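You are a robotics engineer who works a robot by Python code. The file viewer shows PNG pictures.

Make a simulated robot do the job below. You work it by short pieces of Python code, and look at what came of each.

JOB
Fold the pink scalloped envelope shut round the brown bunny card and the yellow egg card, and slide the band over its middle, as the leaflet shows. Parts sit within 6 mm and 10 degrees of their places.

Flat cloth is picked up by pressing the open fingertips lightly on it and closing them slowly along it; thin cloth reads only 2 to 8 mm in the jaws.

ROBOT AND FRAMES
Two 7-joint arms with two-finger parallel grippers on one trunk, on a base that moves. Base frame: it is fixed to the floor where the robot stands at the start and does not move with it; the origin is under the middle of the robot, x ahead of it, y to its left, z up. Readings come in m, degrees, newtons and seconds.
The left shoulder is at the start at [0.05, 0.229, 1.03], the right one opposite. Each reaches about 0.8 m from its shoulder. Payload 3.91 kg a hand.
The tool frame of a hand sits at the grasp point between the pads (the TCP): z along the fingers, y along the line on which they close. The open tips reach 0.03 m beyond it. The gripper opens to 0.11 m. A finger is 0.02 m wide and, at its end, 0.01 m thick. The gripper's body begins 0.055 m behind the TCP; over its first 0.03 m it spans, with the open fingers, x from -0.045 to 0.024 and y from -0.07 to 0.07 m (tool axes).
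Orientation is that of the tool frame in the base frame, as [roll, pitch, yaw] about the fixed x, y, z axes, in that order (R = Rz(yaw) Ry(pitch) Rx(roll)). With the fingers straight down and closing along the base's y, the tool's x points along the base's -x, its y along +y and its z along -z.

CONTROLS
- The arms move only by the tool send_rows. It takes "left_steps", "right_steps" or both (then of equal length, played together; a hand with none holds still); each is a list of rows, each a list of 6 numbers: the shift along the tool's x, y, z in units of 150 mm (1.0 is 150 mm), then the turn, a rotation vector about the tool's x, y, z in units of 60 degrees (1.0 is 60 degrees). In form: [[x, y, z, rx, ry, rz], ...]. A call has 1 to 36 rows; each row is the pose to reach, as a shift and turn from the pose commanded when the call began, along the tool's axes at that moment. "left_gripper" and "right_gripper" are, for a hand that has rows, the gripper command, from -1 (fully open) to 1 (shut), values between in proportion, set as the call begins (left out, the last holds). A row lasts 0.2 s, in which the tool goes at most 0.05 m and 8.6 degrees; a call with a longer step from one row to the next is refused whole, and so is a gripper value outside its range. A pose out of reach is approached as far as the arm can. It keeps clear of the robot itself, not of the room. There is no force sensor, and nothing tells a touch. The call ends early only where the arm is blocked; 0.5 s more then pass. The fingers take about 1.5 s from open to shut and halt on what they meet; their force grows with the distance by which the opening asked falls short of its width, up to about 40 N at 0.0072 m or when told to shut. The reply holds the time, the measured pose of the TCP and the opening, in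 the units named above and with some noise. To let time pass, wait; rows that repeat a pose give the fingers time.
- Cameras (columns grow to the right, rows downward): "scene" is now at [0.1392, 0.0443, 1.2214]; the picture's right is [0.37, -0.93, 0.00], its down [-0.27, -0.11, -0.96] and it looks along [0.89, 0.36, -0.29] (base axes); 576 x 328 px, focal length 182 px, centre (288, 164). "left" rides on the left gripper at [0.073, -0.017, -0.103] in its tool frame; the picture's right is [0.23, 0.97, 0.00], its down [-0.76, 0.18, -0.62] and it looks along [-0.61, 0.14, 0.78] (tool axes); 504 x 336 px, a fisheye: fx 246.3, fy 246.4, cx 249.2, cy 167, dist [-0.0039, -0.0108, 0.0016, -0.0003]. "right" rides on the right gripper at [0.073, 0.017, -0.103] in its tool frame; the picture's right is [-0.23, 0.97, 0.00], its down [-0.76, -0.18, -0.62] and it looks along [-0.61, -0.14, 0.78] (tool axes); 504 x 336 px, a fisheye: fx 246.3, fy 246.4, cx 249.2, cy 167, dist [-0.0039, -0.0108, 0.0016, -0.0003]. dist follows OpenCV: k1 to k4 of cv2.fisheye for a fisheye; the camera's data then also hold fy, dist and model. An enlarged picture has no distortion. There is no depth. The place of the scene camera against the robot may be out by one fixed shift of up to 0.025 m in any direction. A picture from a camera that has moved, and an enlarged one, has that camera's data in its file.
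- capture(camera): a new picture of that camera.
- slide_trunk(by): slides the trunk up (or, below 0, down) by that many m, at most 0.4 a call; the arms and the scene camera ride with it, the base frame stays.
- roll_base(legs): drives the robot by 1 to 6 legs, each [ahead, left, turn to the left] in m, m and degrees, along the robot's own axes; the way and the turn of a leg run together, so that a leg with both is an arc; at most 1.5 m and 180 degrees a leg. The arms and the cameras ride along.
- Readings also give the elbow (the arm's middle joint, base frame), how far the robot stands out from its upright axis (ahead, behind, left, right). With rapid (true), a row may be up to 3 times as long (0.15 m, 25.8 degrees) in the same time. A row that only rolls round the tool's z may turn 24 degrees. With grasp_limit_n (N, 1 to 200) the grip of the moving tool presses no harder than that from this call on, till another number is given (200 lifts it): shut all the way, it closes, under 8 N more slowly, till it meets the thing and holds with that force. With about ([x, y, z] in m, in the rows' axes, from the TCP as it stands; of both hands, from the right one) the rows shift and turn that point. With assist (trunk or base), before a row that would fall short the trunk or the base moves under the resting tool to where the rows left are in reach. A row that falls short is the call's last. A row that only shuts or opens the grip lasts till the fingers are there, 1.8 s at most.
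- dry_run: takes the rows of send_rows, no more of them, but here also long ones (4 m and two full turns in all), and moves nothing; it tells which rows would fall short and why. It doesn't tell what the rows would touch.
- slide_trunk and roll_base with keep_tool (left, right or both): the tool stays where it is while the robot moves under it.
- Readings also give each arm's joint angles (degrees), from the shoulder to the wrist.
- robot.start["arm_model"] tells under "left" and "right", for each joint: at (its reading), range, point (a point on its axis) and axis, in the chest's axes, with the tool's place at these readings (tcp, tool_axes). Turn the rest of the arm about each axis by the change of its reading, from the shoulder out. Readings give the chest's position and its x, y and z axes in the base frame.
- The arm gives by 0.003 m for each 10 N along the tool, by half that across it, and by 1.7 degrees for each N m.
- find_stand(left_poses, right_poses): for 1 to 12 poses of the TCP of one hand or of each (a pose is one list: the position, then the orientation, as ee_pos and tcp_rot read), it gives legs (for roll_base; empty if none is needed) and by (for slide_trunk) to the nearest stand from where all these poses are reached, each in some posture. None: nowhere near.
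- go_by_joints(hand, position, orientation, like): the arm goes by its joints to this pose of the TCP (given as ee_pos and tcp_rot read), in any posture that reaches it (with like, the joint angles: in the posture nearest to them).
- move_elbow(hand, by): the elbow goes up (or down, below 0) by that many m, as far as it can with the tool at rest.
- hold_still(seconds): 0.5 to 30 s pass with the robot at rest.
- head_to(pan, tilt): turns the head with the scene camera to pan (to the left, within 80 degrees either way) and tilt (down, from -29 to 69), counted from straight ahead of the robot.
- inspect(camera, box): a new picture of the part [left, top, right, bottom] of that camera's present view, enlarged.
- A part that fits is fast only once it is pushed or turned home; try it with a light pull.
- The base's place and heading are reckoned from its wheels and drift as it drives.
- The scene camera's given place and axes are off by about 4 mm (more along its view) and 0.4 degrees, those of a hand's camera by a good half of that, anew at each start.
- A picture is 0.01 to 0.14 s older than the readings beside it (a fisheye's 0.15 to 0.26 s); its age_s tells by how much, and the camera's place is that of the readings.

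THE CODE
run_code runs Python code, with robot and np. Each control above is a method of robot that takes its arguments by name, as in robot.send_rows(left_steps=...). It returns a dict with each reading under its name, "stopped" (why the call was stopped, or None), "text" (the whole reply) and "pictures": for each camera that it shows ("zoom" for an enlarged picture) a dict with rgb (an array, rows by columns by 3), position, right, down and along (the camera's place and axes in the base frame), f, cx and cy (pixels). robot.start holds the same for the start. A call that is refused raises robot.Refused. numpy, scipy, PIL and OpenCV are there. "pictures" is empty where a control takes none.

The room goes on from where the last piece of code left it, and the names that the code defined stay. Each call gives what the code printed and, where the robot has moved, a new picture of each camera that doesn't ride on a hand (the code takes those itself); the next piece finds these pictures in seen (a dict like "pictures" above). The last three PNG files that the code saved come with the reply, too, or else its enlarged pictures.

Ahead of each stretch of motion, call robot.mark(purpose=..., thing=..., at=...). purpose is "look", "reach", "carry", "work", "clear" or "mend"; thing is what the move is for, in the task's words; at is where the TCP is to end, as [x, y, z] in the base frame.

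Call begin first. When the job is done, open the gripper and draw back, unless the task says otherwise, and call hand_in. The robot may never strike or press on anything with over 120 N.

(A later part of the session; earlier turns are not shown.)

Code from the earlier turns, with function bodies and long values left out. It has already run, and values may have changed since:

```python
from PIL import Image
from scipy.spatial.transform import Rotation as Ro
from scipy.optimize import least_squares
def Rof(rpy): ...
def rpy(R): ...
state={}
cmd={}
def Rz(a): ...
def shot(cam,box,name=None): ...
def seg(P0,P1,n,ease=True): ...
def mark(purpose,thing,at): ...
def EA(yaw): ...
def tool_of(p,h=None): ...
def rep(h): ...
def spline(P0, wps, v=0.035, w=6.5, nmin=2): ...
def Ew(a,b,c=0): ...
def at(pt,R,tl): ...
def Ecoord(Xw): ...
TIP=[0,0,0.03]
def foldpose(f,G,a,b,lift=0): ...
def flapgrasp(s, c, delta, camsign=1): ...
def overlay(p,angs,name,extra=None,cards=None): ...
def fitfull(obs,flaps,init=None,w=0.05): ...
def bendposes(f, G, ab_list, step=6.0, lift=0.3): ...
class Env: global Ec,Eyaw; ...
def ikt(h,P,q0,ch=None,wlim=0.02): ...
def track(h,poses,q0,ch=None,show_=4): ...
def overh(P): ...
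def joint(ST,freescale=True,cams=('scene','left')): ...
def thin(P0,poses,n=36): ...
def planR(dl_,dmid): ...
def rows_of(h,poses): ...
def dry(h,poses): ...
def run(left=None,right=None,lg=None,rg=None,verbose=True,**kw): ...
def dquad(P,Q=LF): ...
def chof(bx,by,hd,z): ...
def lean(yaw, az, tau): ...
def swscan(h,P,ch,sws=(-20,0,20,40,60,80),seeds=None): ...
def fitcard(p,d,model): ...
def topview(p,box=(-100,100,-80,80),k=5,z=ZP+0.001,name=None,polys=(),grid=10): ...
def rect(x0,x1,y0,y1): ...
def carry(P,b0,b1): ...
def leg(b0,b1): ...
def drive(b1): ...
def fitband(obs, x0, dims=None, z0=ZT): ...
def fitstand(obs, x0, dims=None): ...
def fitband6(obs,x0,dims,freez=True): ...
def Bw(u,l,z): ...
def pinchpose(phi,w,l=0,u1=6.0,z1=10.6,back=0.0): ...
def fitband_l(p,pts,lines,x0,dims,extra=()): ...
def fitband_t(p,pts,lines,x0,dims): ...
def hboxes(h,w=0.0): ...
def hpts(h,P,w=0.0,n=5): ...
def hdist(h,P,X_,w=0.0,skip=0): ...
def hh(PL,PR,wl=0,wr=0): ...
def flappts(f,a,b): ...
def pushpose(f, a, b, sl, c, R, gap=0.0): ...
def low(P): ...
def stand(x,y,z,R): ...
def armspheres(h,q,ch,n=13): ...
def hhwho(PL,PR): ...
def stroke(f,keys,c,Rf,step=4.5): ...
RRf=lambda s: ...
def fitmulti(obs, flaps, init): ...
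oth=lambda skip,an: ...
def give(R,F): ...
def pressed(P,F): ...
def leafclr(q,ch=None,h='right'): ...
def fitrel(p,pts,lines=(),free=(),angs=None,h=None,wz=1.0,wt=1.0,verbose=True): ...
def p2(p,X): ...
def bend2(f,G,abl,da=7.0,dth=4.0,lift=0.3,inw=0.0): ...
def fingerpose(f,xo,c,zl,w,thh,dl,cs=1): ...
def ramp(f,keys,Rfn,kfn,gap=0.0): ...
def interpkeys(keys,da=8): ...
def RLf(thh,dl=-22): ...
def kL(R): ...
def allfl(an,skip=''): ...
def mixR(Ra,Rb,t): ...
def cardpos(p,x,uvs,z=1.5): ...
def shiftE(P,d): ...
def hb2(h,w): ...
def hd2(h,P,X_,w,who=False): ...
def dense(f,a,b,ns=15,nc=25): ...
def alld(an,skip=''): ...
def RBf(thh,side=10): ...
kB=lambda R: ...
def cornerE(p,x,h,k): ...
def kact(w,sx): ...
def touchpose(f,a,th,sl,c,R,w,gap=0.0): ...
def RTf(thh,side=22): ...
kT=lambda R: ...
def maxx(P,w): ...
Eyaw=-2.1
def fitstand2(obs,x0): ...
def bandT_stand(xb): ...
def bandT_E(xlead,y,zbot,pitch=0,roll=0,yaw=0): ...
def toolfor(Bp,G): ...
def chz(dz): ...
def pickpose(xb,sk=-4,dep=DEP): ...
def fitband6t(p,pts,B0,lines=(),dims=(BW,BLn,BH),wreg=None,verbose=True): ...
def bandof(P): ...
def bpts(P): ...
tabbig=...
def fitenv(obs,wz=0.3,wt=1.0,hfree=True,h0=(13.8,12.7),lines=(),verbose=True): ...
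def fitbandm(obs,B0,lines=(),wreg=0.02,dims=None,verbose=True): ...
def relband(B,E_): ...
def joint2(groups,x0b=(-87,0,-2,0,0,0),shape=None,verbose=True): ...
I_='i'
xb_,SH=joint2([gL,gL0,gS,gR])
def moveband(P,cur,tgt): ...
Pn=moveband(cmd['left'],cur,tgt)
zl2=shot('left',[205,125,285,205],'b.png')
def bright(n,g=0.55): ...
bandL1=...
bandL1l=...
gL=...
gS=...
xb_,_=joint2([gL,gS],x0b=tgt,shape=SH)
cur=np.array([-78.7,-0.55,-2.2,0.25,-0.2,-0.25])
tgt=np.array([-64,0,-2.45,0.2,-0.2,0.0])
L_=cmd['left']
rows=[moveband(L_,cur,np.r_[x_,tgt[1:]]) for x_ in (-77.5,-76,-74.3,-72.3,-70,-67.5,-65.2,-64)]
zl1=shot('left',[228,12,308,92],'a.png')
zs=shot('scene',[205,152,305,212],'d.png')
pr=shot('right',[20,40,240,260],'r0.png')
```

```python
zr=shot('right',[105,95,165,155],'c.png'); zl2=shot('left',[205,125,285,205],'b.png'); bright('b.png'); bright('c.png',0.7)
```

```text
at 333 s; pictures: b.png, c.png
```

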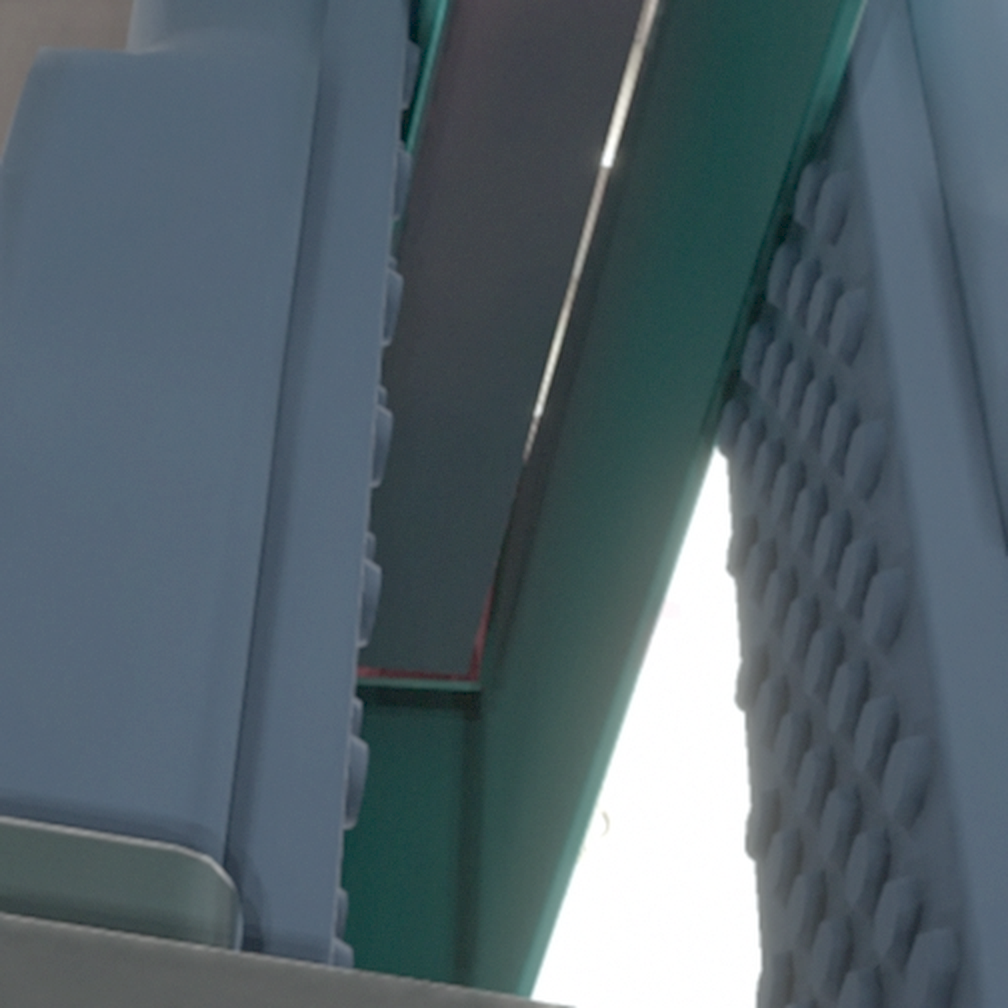

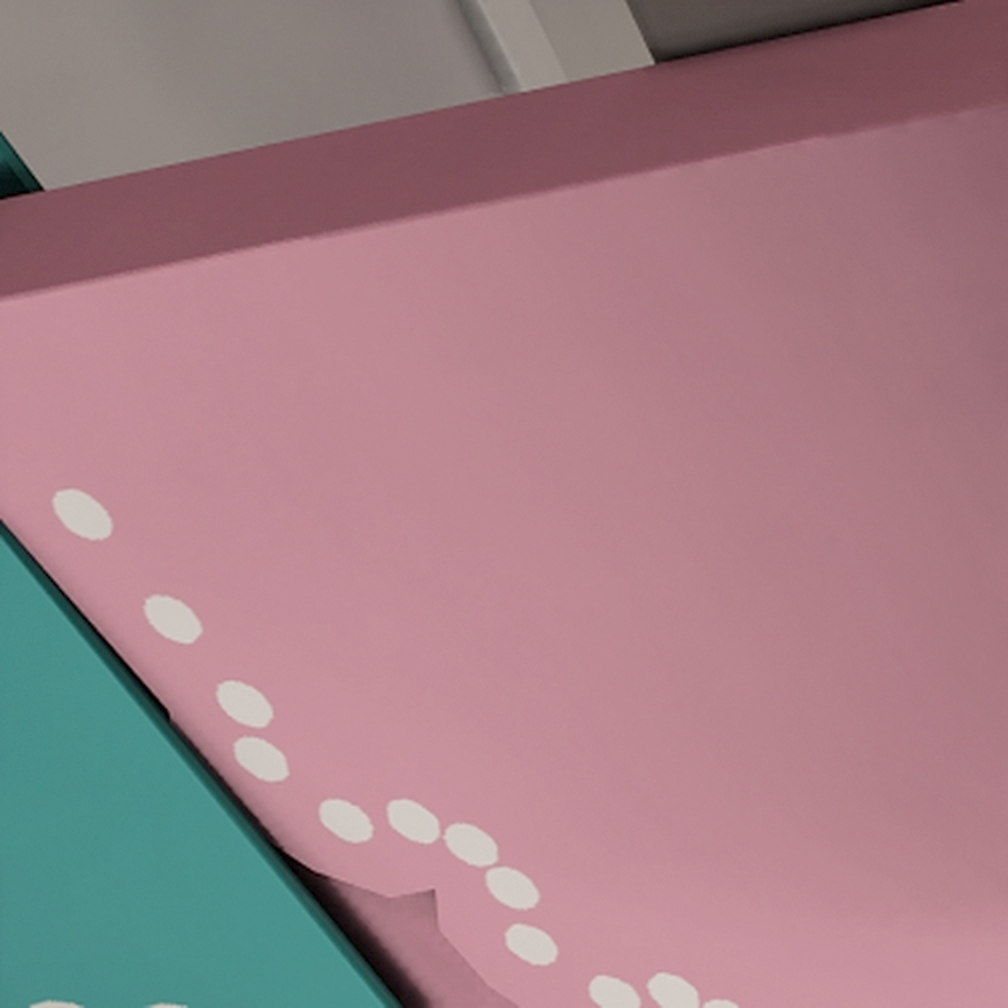

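```python
zr=shot('right',[75,85,135,145],'c.png'); bright('c.png',0.7)
gL=(0.5,[(zl1,{},{(-1,1,-1):(484,81),(-1,1,1):(904,203),(1,1,-1):(428,14),(1,1,1):(737,103),(-1,1,-1,I_):(496,118),(-1,1,1,I_):(869,226)},[('TLb','TLt',(600,148)),('TLb','TLt',(690,193))],
   [((-1,1,1),(-1,-1,1),(642,1005)),((1,1,1,I_),(1,-1,1,I_),(468,1005)),((-1,1,-1,I_),(-1,-1,-1,I_),(290,1005)),((1,1,-1),(1,-1,-1),(210,1005))]),
   (zl2,{'BLt':(484,690)},{},[],[((-1,1,1),(-1,-1,1),(530,995))])])
gS=(0.8,[(zs,{'BRt':(956,591),'BRb':(959,622),'TRt':(1099,269)},{(-1,1,1):(510,108),(1,1,1):(646,132),(-1,-1,1):(320,411),(-1,-1,-1):(333,451),(1,-1,1):(480,443),(1,-1,-1):(489,483)},[('BLt','BRt',(490,438)),('BLb','BRb',(495,470)),('TLt','TRt',(650,145))],[])])
gR=(0.8,[(pr,{'TLt':(567,436)},{(-1,1,1):(433,468),(1,1,1):(553,423),(1,1,-1):(598,397),(-1,1,-1):(478,442)},[('TLb','TRb',(1005,329)),('TLb','TRb',(610,409))],[((-1,1,1),(-1,-1,1),(701,740)),((1,1,1),(1,-1,1),(795,725))])])
xb_,_=joint2([gL,gS,gR],x0b=(-68,0,-3,0,0,6),shape=SH)
```

```text
band lead-bottom [-66.09  -0.13  -3.66] roll,pitch,yaw [ 0.11 -0.34  6.66] sd [0.39 0.09 0.27 0.21 0.37 0.18] rms 1.03
shape [ 12.5   11.48  45.79 124.95  17.17   0.96  57.48  57.93] cams [[-3.2, 2.8, -0.6, -0.3, -0.2, -0.9], [0.2, 0.9, 1.0, 0.6, 0.1, -1.0], [-0.7, 4.7, -3.9, -0.3, 0.6, -1.1]]
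far gap x -1.8  side clr 1.76  under 2.59  over 0.15
near gap x -16.0  side clr 2.03  under 2.80  over 0.97
at 333 s; pictures: c.png
```

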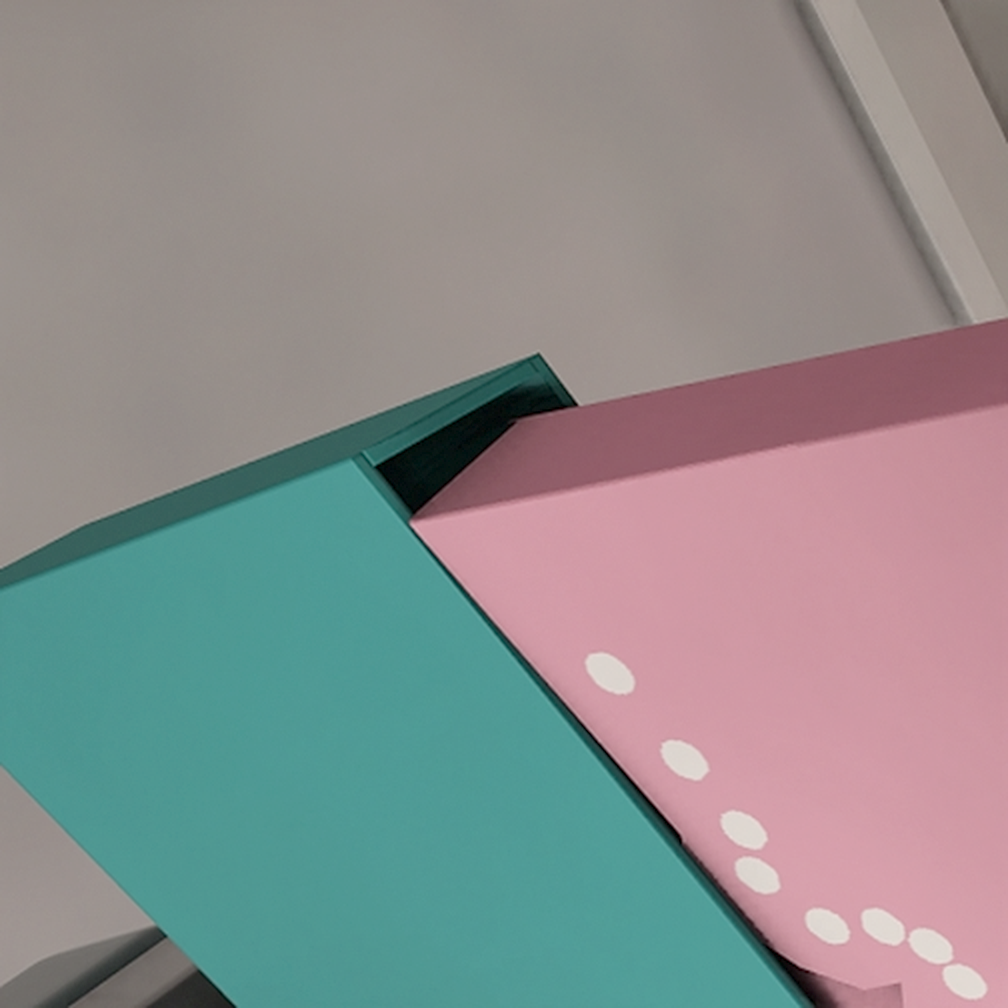

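```python
Ec=Ew(0.4,1.2,0.7).copy(); Eyaw=-3.4
cur=np.array([-66.1,-0.1,-3.66,0.11,-0.3,6.66]); L_=cmd['left']
keys=[(-67,-0.1,-2.4,0.1,-0.3,6.66),(-67,-0.1,-1.1,0.1,-0.3,6.66),(-66.5,-0.1,-0.7,0.1,-0.2,6.4),(-65,0,-0.7,0.1,-0.1,5.2),(-63,0,-0.7,0.1,0,3.8),(-61,0,-0.7,0.1,0,2.4),(-59,0,-0.7,0.1,0,1.1),(-57,0,-0.7,0.1,0.1,0.2),(-56,0,-0.7,0.1,0.1,0)]
rows=[moveband(L_,cur,np.array(k,float)) for k in keys]
print(rpy(rows[-1][1])); qq=track('left',rows,np.array(state['left_joint angles'],float)); print(dry('left',rows))
```

```text
[89.8474 -0.1036 -3.9674]
max err 0.0 at 6/9 margins [112.  56.  63.  25. 154.  10. 141.] end [ 58.  33. -84.  27. -10. 105. -31.]
every row is in reach
at 333 s; pictures: scene
```

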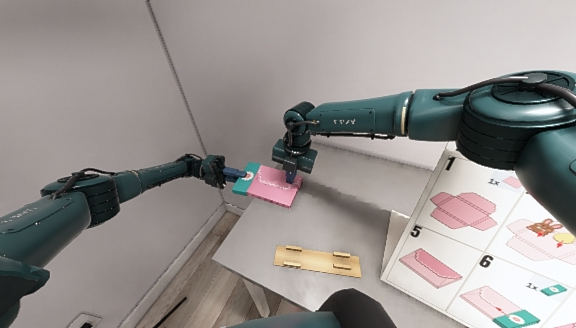

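```python
mark('mend','band',rows[-1][0])
r=run(left=rows+[rows[-1]])
rep('left');rep('right')
zl1=shot('left',[228,12,308,92],'a.png'); zs=shot('scene',[205,152,305,212],'d.png'); pr=shot('right',[20,40,240,260],'r0.png'); bright('a.png')
```

```text
t 334.7 chest [0.3272, 0.4773, 1.1587]
left p [0.7992 0.7789 0.8676] err mm [ 0.3  0.  -1.4] rpy [89.9, -0.1, -4.0] rerr [ 0.05 -0.   -0.03] w 0.0171 q [57.2, 32.9, -82.6, 26.6, -11.3, 105.5, -30.5] el [0.5641, 0.8855, 1.0142]
left cam-pose [0.7983 0.7787 0.8678] err mm [-0.7 -0.1 -1.3] rerr [0.09 0.   0.04]
right cam-pose [0.8154 0.6191 0.9019] err mm [ 0.6 -2.1  2. ] rerr [-0.08 -0.   -0.22]
at 335 s; pictures: scene, d.png, r0.png, a.png
```

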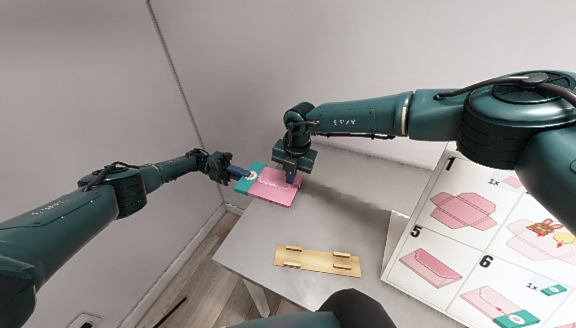

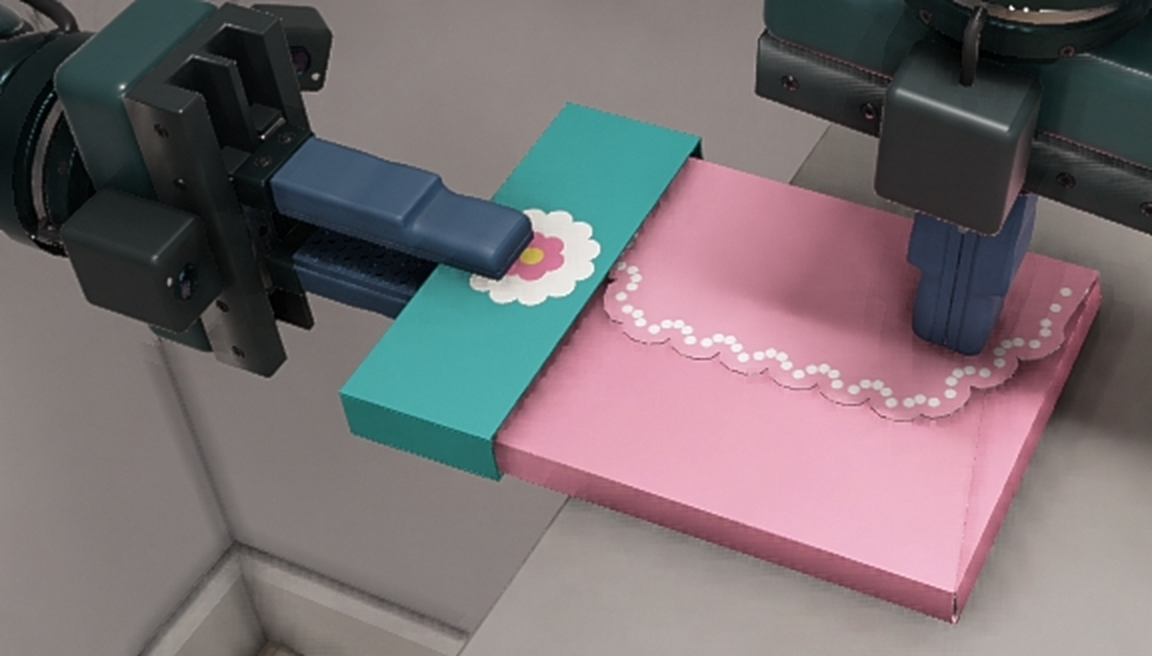

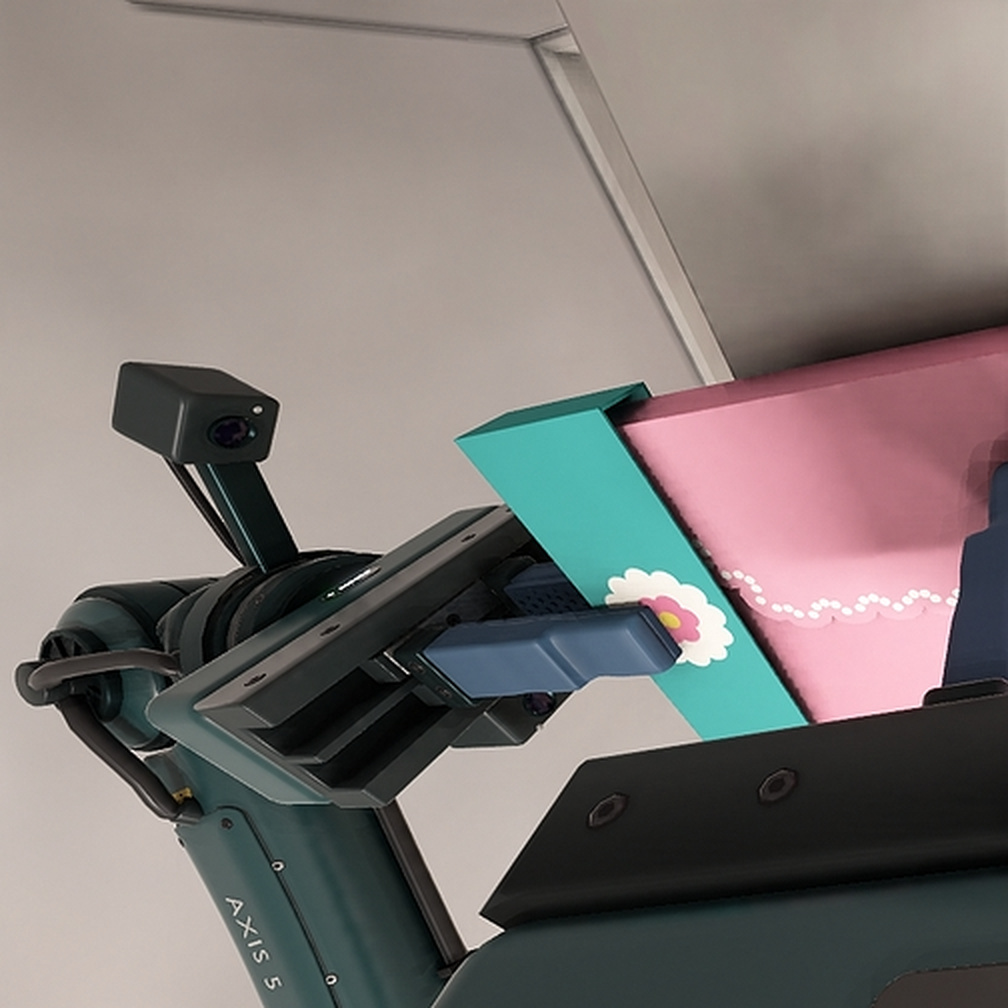

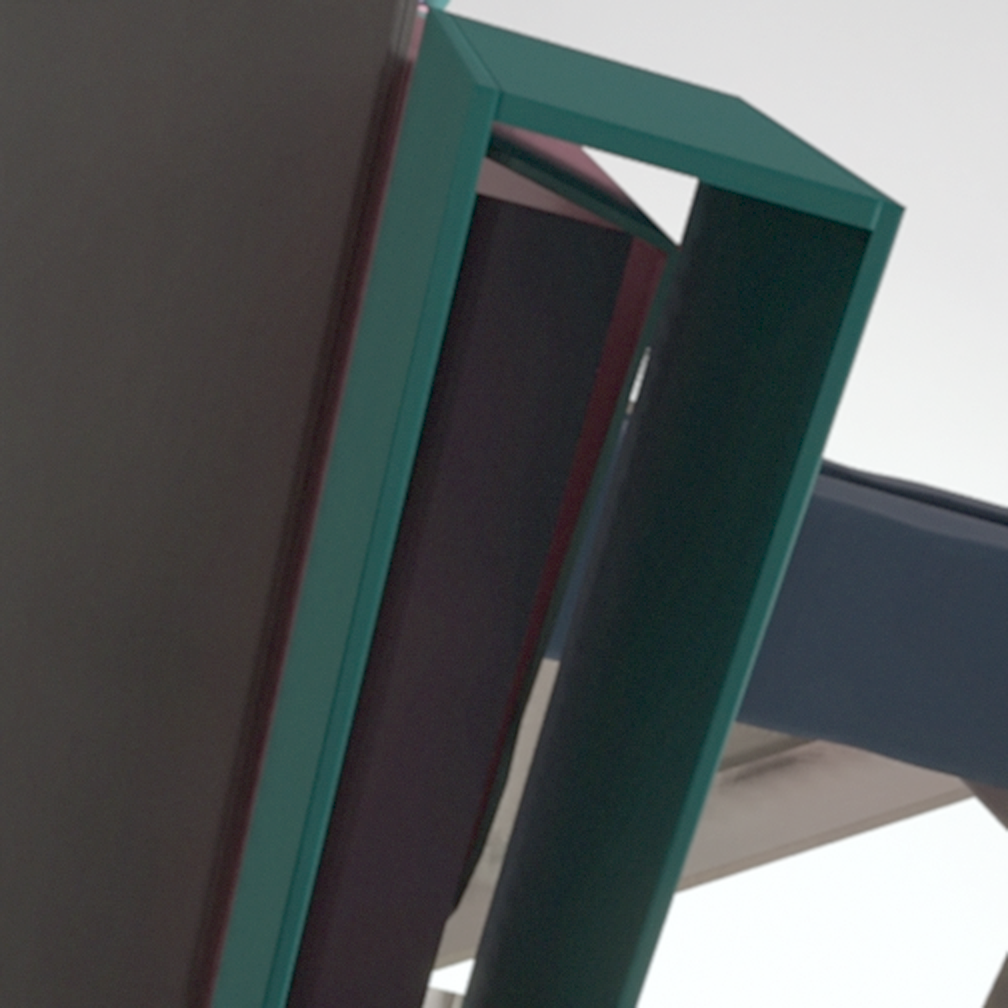

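```python
gL=(0.5,[(zl1,{'TLt':(679,247)},{(-1,1,-1):(484,86),(-1,1,1):(905,208),(1,1,-1):(428,7),(1,1,1):(739,96),(-1,1,-1,I_):(495,121),(-1,1,1,I_):(871,231)},[('TLb','TLt',(495,131)),('TLt','TRt',(583,148))],
   [((-1,1,1),(-1,-1,1),(642,1005)),((1,1,1,I_),(1,-1,1,I_),(466,1005)),((-1,1,-1,I_),(-1,-1,-1,I_),(288,1005)),((1,1,-1),(1,-1,-1),(212,1005))])])
gS=(0.8,[(zs,{'BRt':(954,592),'BRb':(956,623),'TRt':(1098,270)},{(-1,1,1):(568,102),(1,1,1):(700,137),(-1,-1,1):(339,393),(-1,-1,-1):(350,433),(1,-1,1):(491,439),(1,-1,-1):(500,480)},[('BLt','BRt',(503,443)),('BLb','BRb',(505,473)),('TLt','TRt',(695,158))],[])])
gR=(0.8,[(pr,{},{(-1,1,1):(454,440),(1,1,1):(597,408),(1,1,-1):(643,382),(-1,1,-1):(503,413)},[('TLb','TRb',(1005,328)),('TLb','TRb',(652,399)),('TLt','TRt',(625,425))],[((-1,1,1),(-1,-1,1),(701,740)),((1,1,1),(1,-1,1),(808,722))])])
xb_,_=joint2([gL,gS,gR],x0b=(-56,0,-1,0,0,0),shape=SH)
Es=fitenv([(zs,{'BRt':(954,592),'BRb':(956,623),'TRt':(1098,270)})],lines=[(zs,'BLt','BRt',(503,443)),(zs,'BLb','BRb',(505,473)),(zs,'TLt','TRt',(695,158))],h0=(12.5,11.5),hfree=False,wt=3)
def onplane(p,E_,uv,z):
    return least_squares(lambda e:p2(p,E_[0]+E_[1]@np.r_[e,z]/1000)-uv,[0,0]).x.round(1)
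print('edge',[onplane(zs,Es,uv,0).tolist() for uv in ((789,185),(830,124),(569,497),(459,653))])
print('finger tip corners on band top',[onplane(zs,Es,uv,16.3).tolist() for uv in ((503,279),(535,235))])
Pt=tool_of(zl1,'left'); Bq=fitbandm([(zl1,gL[1][0][2])],bandof(Pt),lines=[(zl1,)+l for l in gL[1][0][4]],wreg=0.05)
print('tip in band',(Bq[1].T@(Pt[0]+Pt[1]@TIP-Bq[0])*1000).round(1))
```

```text
band lead-bottom [-54.3    0.18   0.23] roll,pitch,yaw [-1.32  0.12  1.14] sd [0.62 0.1  0.26 0.2  0.33 0.14] rms 1.31
shape [ 12.49  11.48  45.79 124.95  17.17   0.95  57.45  57.92] cams [[-3.5, 0.9, -2.3, 1.1, 0.0, -0.7], [0.4, -2.4, 3.1, 0.8, -0.4, -0.1], [1.3, 3.0, -1.4, 1.2, -0.1, -0.0]]
far gap x -19.5  side clr 2.50  under 0.24  over 2.53
near gap x -21.9  side clr 2.09  under -2.60  over 6.38
env dx,dy,dz,yaw,rx,ry,hT,hB [-0.17 -1.47  1.89  0.23  0.04  0.07 12.5  11.5 ] sd [0.62 1.58 2.09 0.24 0.3  0.29 0.01 0.01] rms 0.41
edge [[-29.3, 69.6], [-28.8, 100.0], [-34.0, -60.3], [-35.9, -112.1]]
finger tip corners on band top [[-80.7, -10.2], [-81.1, 8.5]]
band d(u,l,n,ru,rl,rn) [-0.31  0.89 -0.21  0.23 -0.25  5.37] dims [ 45.4 124.5  17.3   1. ] sd [0.43 0.04 0.1  0.09 0.09 0.09 0.01 0.01 0.01 0.01] rms 0.91
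tip in band [-0.9 -3.8  0.5]
at 335 s; pictures: none, as the robot has not moved
```

```python
cur=np.array([-55.0,0.1,-1.0,-0.1,0.1,0.5]); L_=cmd['left']
keys=[(-54,0.1,0.2,0,0.4,0.4),(-51.5,0.1,1.8,0,0.8,0.3),(-47.5,0,2.9,0.1,1.1,0.1),(-42.5,0,3.1,0.1,1.2,0),(-38,0,3.1,0.1,1.2,0),(-34,0,3.1,0.1,1.2,0),(-30,0,3.1,0.1,1.2,0),(-26,0,3.0,0.1,1.2,0),(-23,0,2.8,0.1,1.2,0)]
rows=[moveband(L_,cur,np.array(k,float)) for k in keys]
print([hd2('left',P,tabbig,0.017) for P in rows]); print(dry('left',rows))
mark('carry','band',rows[-1][0])
r=run(left=rows+[rows[-1]])
rep('left');rep('right')
zl1=shot('left',[215,0,315,100],'a.png'); zs=shot('scene',[205,152,305,212],'d.png'); pr=shot('right',[20,40,240,260],'r0.png'); bright('a.png')
```

```text
[np.float64(48.6), np.float64(46.1), np.float64(42.2), np.float64(37.2), np.float64(32.7), np.float64(28.7), np.float64(24.7), np.float64(20.7), np.float64(17.7)]
every row is in reach
t 336.9 chest [0.3271, 0.4774, 1.1587]
left p [0.7977 0.7478 0.8734] err mm [ 0.3  1.1 -0.5] rpy [90.9, -0.2, -4.3] rerr [-0.04  0.09  0.17] w 0.0171 q [56.8, 37.0, -82.4, 40.5, -12.0, 95.8, -28.6] el [0.5512, 0.9031, 1.0163]
left cam-pose [0.7962 0.7471 0.8728] err mm [-1.2  0.4 -1.1] rerr [0.06 0.06 0.07]
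right cam-pose [0.8157 0.6191 0.9026] err mm [ 0.9 -2.1  2.7] rerr [-0.11  0.03 -0.19]
at 337 s; pictures: scene, d.png, r0.png, a.png
```

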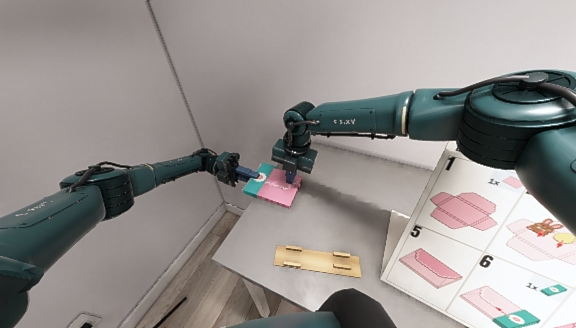

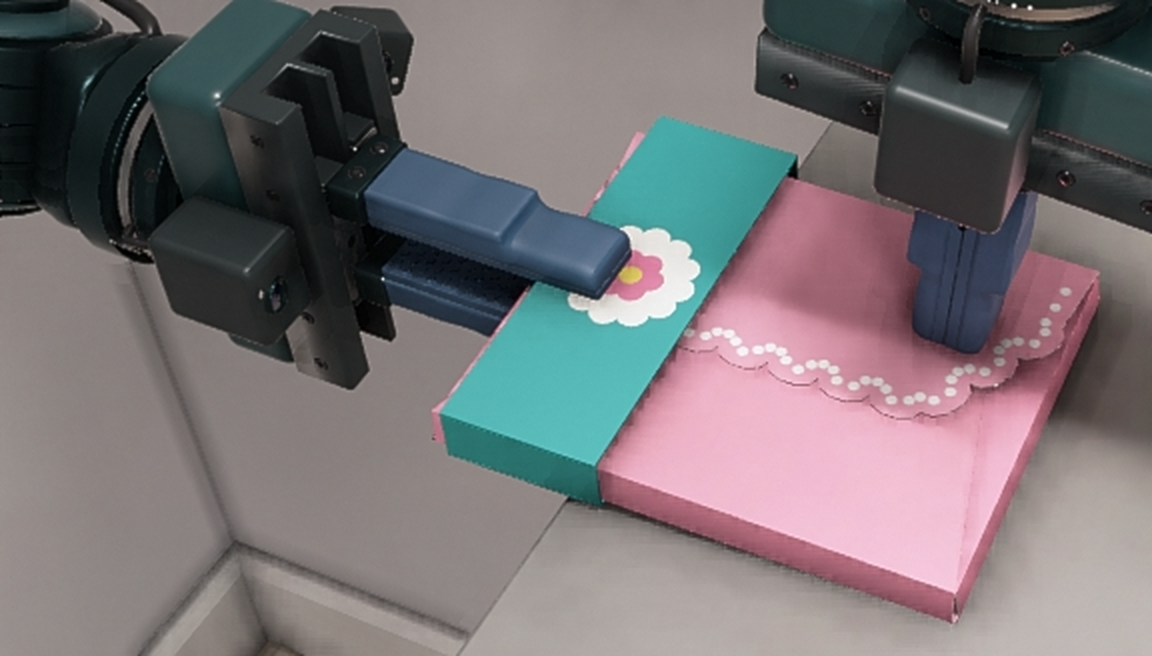

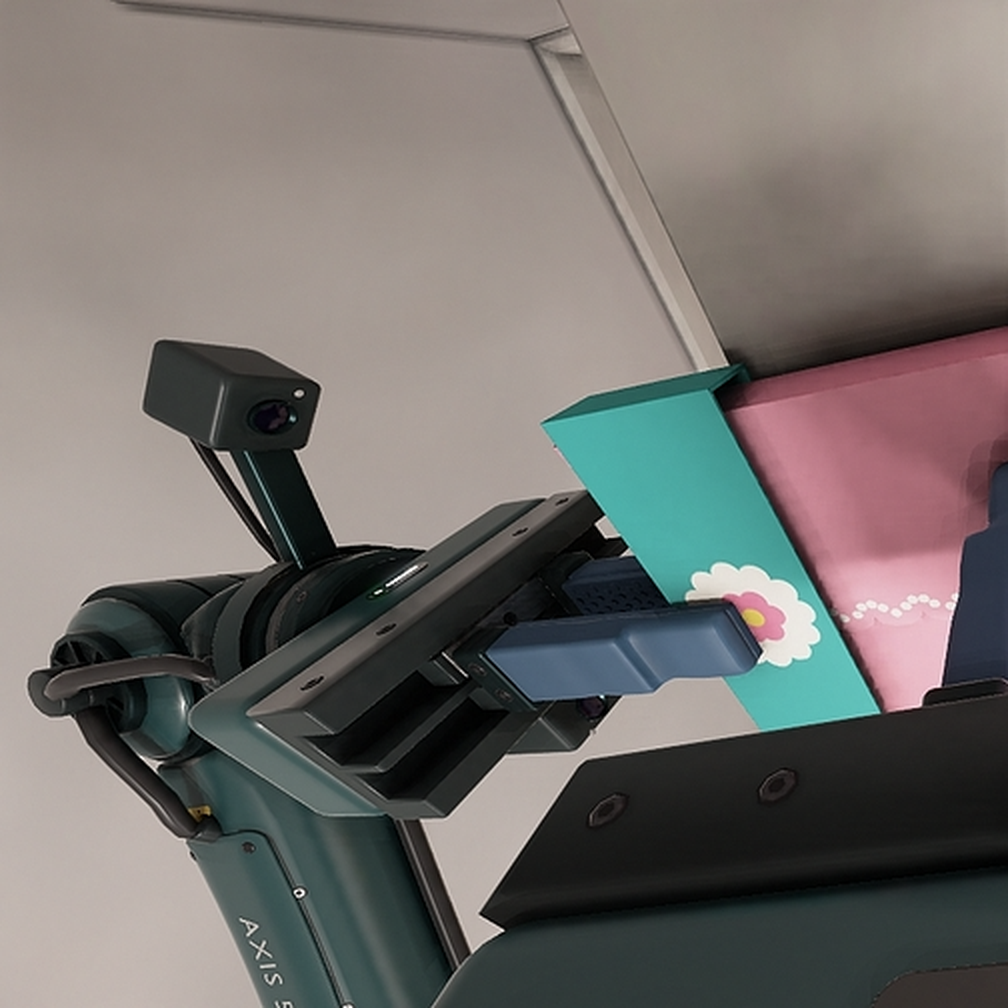

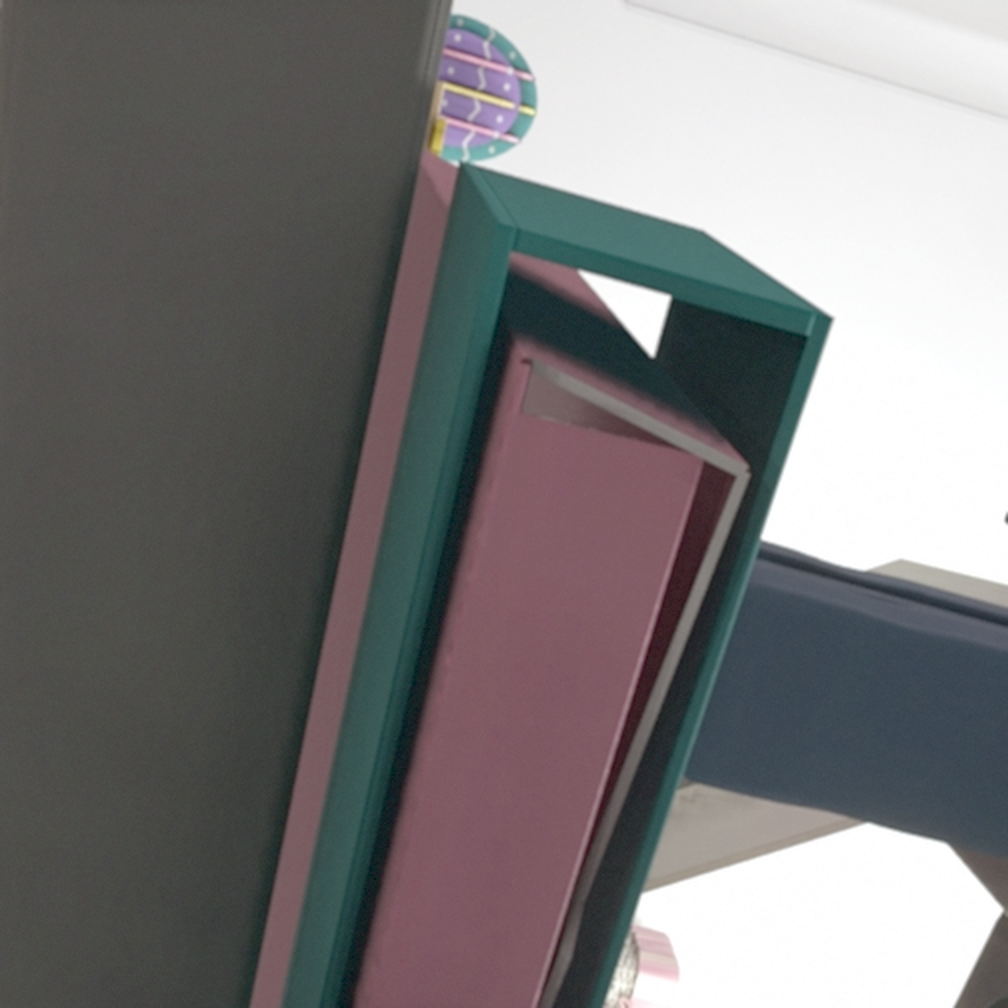

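```python
cur=np.array([-23,0,2.8,0.1,1.2,0]); L_=cmd['left']
rows=[moveband(L_,cur,np.array(k,float)) for k in [(-20,0,2.6,0.1,1.1,0),(-17,0,2.0,0.1,0.8,0),(-14.5,0,1.2,0.1,0.5,0),(-14,0,0.6,0.1,0.3,0)]]
print([hd2('left',P,tabbig,0.017) for P in rows])
r=run(left=rows)
W2=0.108
def Rpush(pitch): return Rz(Eyaw)@Rof([90+pitch,0,0])
kU=np.array([0,W2/2,0.03])
def pushband(x,z,pitch): return at(Ew(x,0,z),Rpush(pitch),kU)
L_=cmd['left']; print(Ecoord(L_[0]+L_[1]@kU).round(1),rpy(L_[1]),Rpush(30)[:,2])
Pq=pushband(-66,14.6,30)
rows=[L_]*2+spline(L_,[pushband(-58,48,10),pushband(-68,24,26),Pq],v=0.010,w=4)
bandE=np.array([Ew(x,y,z) for x in np.linspace(-59.8,-14,12) for y in np.linspace(-20,20,9) for z in (0,17.2)])
envE=np.array([Ew(x,y,z) for x in np.linspace(-75.5,-60,6) for y in np.linspace(-20,20,9) for z in (1.3,12.2)])
for i,P in enumerate(rows):
    w=min(W2,0.017+0.0146*max(0,i+0.5)); print(Ecoord(P[0]+P[1]@kU).round(0),round(w,3),'band',hd2('left',P,bandE,w,1),'env',hd2('left',P,envE,w,1),'table',hd2('left',P,tabbig,w,1))
print(dry('left',rows))
```

```text
[np.float64(14.7), np.float64(11.7), np.float64(9.2), np.float64(8.7)]
t 338.1 chest [0.3272, 0.4774, 1.1587]
left p [0.7974 0.7388 0.8694] err mm [ 0.6  0.9 -1.4] rpy [90.3, -0.3, -4.3] rerr [ 0.25 -0.02  0.17] w 0.0171 q [56.1, 37.0, -82.0, 42.1, -11.7, 94.3, -28.9] el [0.5487, 0.9053, 1.0169]
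[-40.2  -1.6  64.3] [90.0507 -0.2994 -4.4685] [-0.0514 -0.8645 -0.5   ]
[-40.  -2.  64.] 0.024 band (np.float64(1.8), 2) env (np.float64(3.1), 3) table (np.float64(8.7), 2)
[-40.  -2.  64.] 0.039 band (np.float64(9.1), 2) env (np.float64(10.4), 3) table (np.float64(8.7), 2)
[-44.  -1.  61.] 0.053 band (np.float64(16.8), 0) env (np.float64(19.7), 3) table (np.float64(15.4), 2)
[-49.  -1.  57.] 0.068 band (np.float64(20.1), 0) env (np.float64(25.8), 0) table (np.float64(24.8), 2)
[-54.  -0.  53.] 0.083 band (np.float64(22.8), 0) env (np.float64(28.1), 0) table (np.float64(38.5), 2)
[-58.   0.  47.] 0.097 band (np.float64(24.9), 0) env (np.float64(29.9), 0) table (np.float64(50.4), 0)
[-62.   0.  42.] 0.108 band (np.float64(24.9), 0) env (np.float64(29.8), 0) table (np.float64(51.9), 0)
[-66.   0.  37.] 0.108 band (np.float64(20.4), 0) env (np.float64(24.5), 0) table (np.float64(50.1), 0)
[-68.   0.  31.] 0.108 band (np.float64(16.4), 0) env (np.float64(19.2), 0) table (np.float64(48.0), 0)
[-68.   0.  26.] 0.108 band (np.float64(12.1), 0) env (np.float64(13.6), 0) table (np.float64(44.8), 0)
[-67.  -0.  20.] 0.108 band (np.float64(7.7), 0) env (np.float64(7.8), 0) table (np.float64(40.6), 0)
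[-66.   0.  15.] 0.108 band (np.float64(4.1), 0) env (np.float64(2.4), 0) table (np.float64(37.0), 0)
every row is in reach
at 338 s; pictures: scene
```

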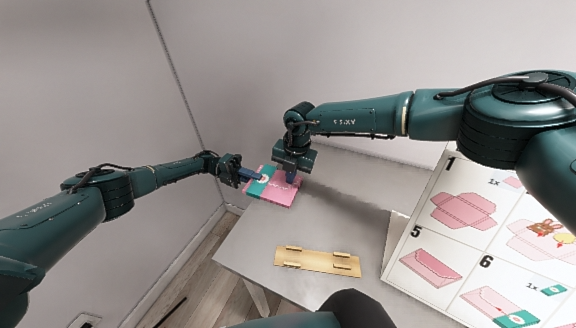

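```python
Pq=pushband(-70,15.8,30)
rows=[L_]*3+spline(L_,[pushband(-59,48,10),pushband(-71,25,26),Pq],v=0.010,w=4)
mark('reach','band (rear edge, to push it on)',Pq[0])
r=run(left=rows+[rows[-1]],lg=W2)
rep('left');rep('right')
zl1=shot('left',[190,0,430,240],'a.png'); zs=shot('scene',[205,152,305,212],'d.png'); pr=shot('right',[20,40,240,260],'r0.png')
```

```text
t 342.8 chest [0.3271, 0.4773, 1.1587]
left p [0.8005 0.7909 0.8428] err mm [-0.3  0.3 -1.7] rpy [120.0, 0.0, -3.2] rerr [-0.   0.   0.2] w 0.1084 q [65.5, 45.8, -90.3, 52.6, -31.2, 79.7, -22.5] el [0.5362, 0.9408, 1.0654]
left cam-pose [0.7998 0.791  0.8448] err mm [-1.   0.4  0.2] rerr [-0.16 -0.06  0.21]
right cam-pose [0.816 0.62  0.902] err mm [ 1.2 -1.1  2.1] rerr [ 0.02 -0.02 -0.17]
at 343 s; pictures: scene, a.png, d.png, r0.png
```

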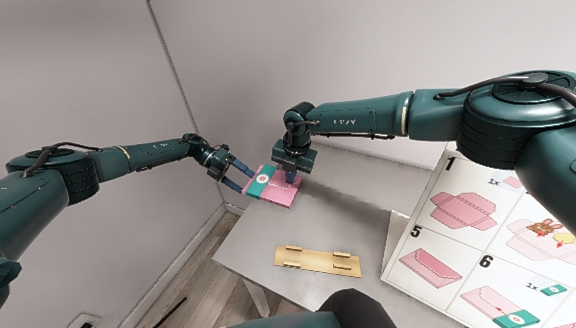

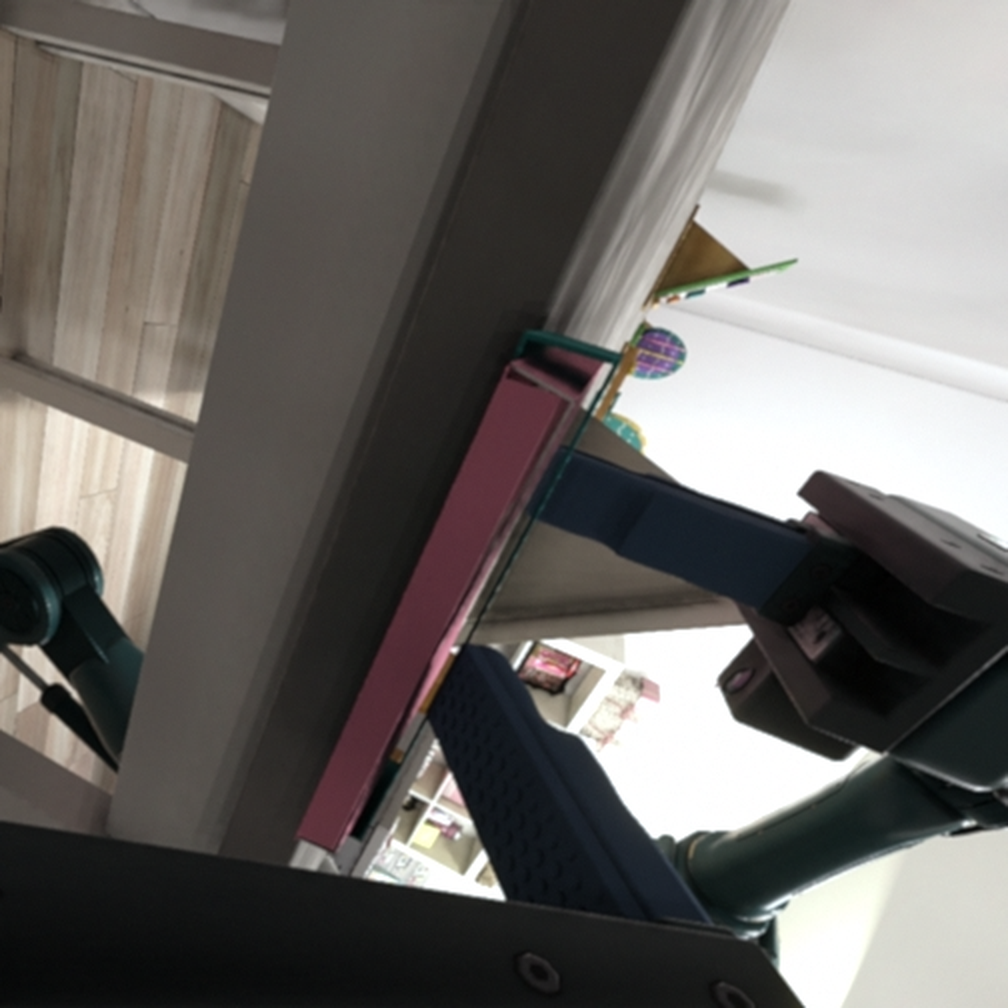

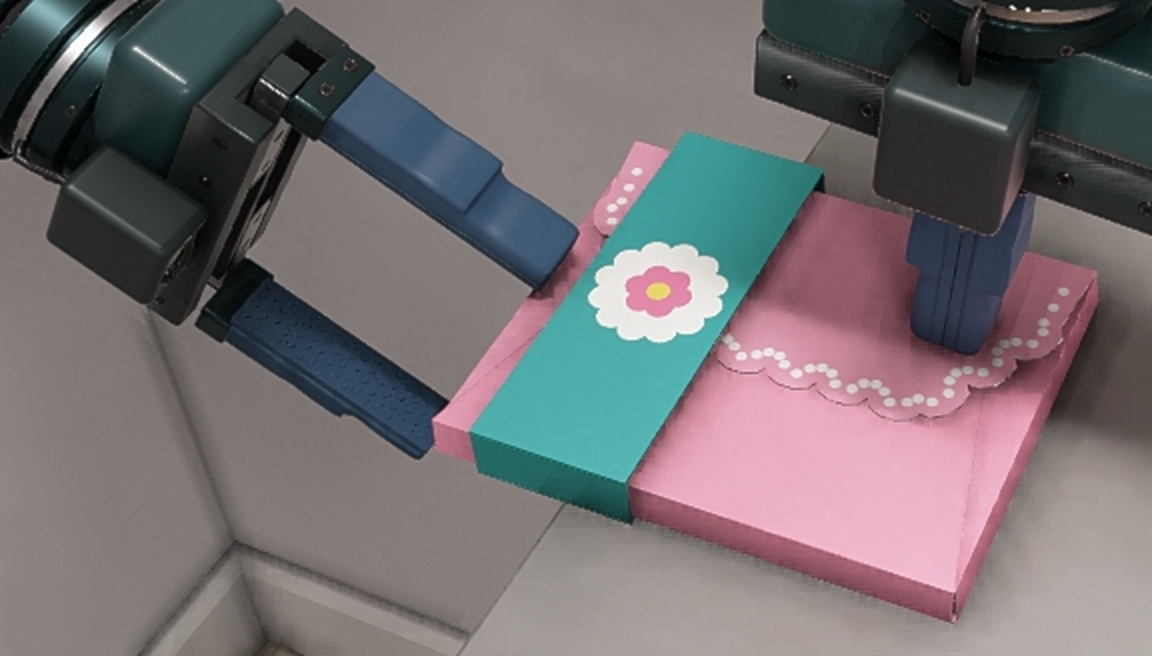

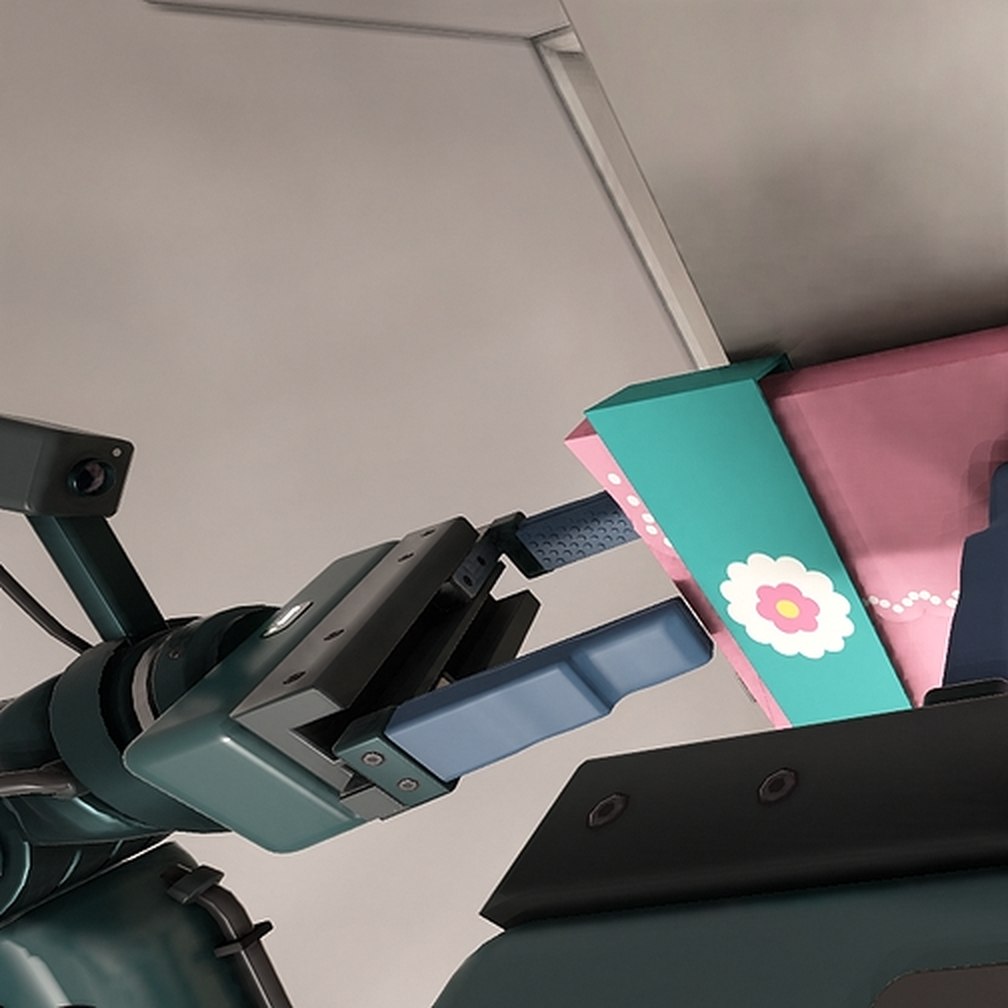

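```python
zz=shot('left',[275,125,335,185],'a.png'); bright('a.png',0.6)
print(Ecoord(zz['position']).round(1))
```

```text
[-221.9   72.2   20.6]
at 343 s; pictures: a.png
```

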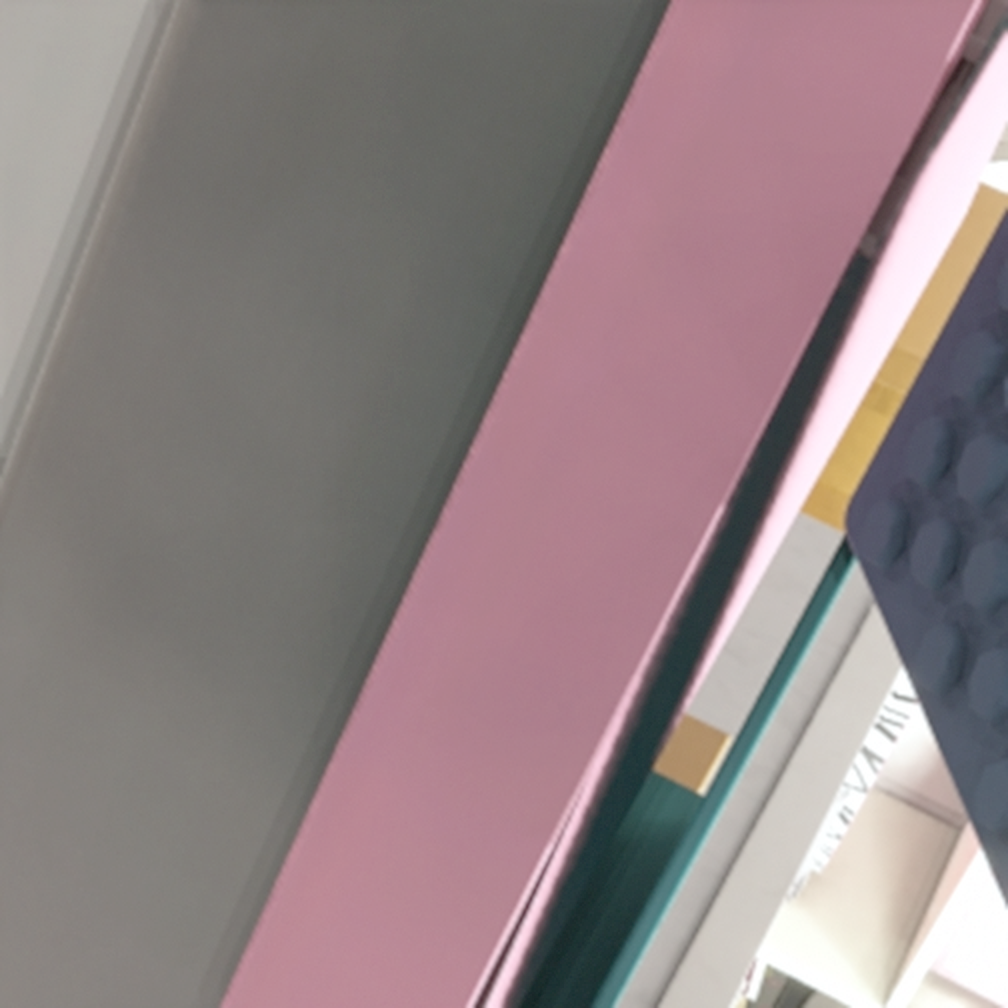

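```python
gS=(0.8,[(zs,{'TLt':(636,141),'BLt':(432,420),'BLb':(434,451),'BRt':(953,592),'BRb':(956,623),'TRt':(1097,270)},{(-1,1,1):(686,131),(1,1,1):(824,169),(-1,-1,1):(471,432),(-1,-1,-1):(477,472),(1,-1,1):(626,484),(1,-1,-1):(631,524)},[],[])])
gR=(0.8,[(pr,{'TLt':(564,440),'TLb':(587,416)},{(-1,1,1):(584,413),(1,1,1):(755,378),(1,1,-1):(786,353),(-1,1,-1):(624,387)},[('TLb','TRb',(1005,328))],[((-1,1,1),(-1,-1,1),(789,726)),((1,1,1),(1,-1,1),(911,708))])])
xb_,_=joint2([gS,gR],x0b=(-14,0,-1,0,0,0),shape=SH)
Es=fitenv([(zs,gS[1][0][1])],h0=(12.5,11.5),hfree=False,wt=2)
print('finger corner',onplane(zs,Es,(541,291),14.0),'cmd',Ecoord(cmd['left'][0]+cmd['left'][1]@kU).round(1))
print('edge',[onplane(zs,Es,uv,-1).tolist() for uv in ((808,160),(830,124),(565,503),(459,653))])
```

```text
band lead-bottom [-13.94   1.02  -0.61] roll,pitch,yaw [-0.21  0.7  -0.25] sd [0.25 0.19 0.38 0.28 0.4  0.18] rms 0.61
shape [ 12.5   11.48  45.79 124.95  17.17   0.96  57.47  57.93] cams [[-0.2, -2.7, 3.6, 0.5, 0.2, 0.3], [-0.1, 2.6, -1.1, -0.1, 1.1, 0.4]]
far gap x -61.3  side clr 3.34  under -0.11  over 2.86
near gap x -60.8  side clr 1.30  under -0.58  over 4.35
env dx,dy,dz,yaw,rx,ry,hT,hB [-0.35 -2.42  3.13  0.4   0.03  0.26 12.5  11.5 ] sd [0.56 0.89 1.18 0.2  0.32 0.31 0.01 0.01] rms 0.47
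finger corner [-69.   -8.5] cmd [-70.   -0.   15.8]
edge [[-28.0, 82.9], [-28.3, 100.9], [-34.0, -61.5], [-36.0, -111.2]]
at 343 s; pictures: none, as the robot has not moved
```

```python
xs=[-66.5,-63,-60,-56,-51.5,-47,-42.5,-38,-34,-30.8,-28.5]
rows=[pushband(x_,14.9 if i==0 else 14.6,30+10*(i/(len(xs)-1))) for i,x_ in enumerate(xs)]
print([round(hh(P,cmd['right'],W2,0)*1000) for P in rows[::3]+rows[-1:]],hd2('left',rows[-1],tabbig,W2,1),dry('left',rows))
mark('work','band',rows[-1][0])
r=run(left=rows+[rows[-1]])
rep('left');rep('right')
zl1=shot('left',[190,0,430,240],'a.png'); zs=shot('scene',[215,152,315,212],'d.png'); pr=shot('right',[70,40,290,260],'r0.png')
```

```text
[88, 79, 65, 53, 51] (np.float64(14.7), 0) every row is in reach
t 345.8 chest [0.3262, 0.4772, 1.1609]
left p [0.799  0.7538 0.852 ] err mm [ 0.4 -0.  -1. ] rpy [129.8, -0.1, -3.1] rerr [-0.21 -0.09  0.3 ] w 0.1084 q [72.2, 48.6, -96.6, 68.3, -39.0, 66.9, -11.3] el [0.5358, 0.9514, 1.0913]
left cam-pose [0.7986 0.7546 0.8522] err mm [-0.   0.8 -0.8] rerr [-0.21 -0.31  0.22]
right cam-pose [0.8149 0.6189 0.9009] err mm [ 0.1 -2.3  1. ] rerr [-0.06  0.07 -0.07]
at 346 s; pictures: scene, a.png, d.png, r0.png
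```

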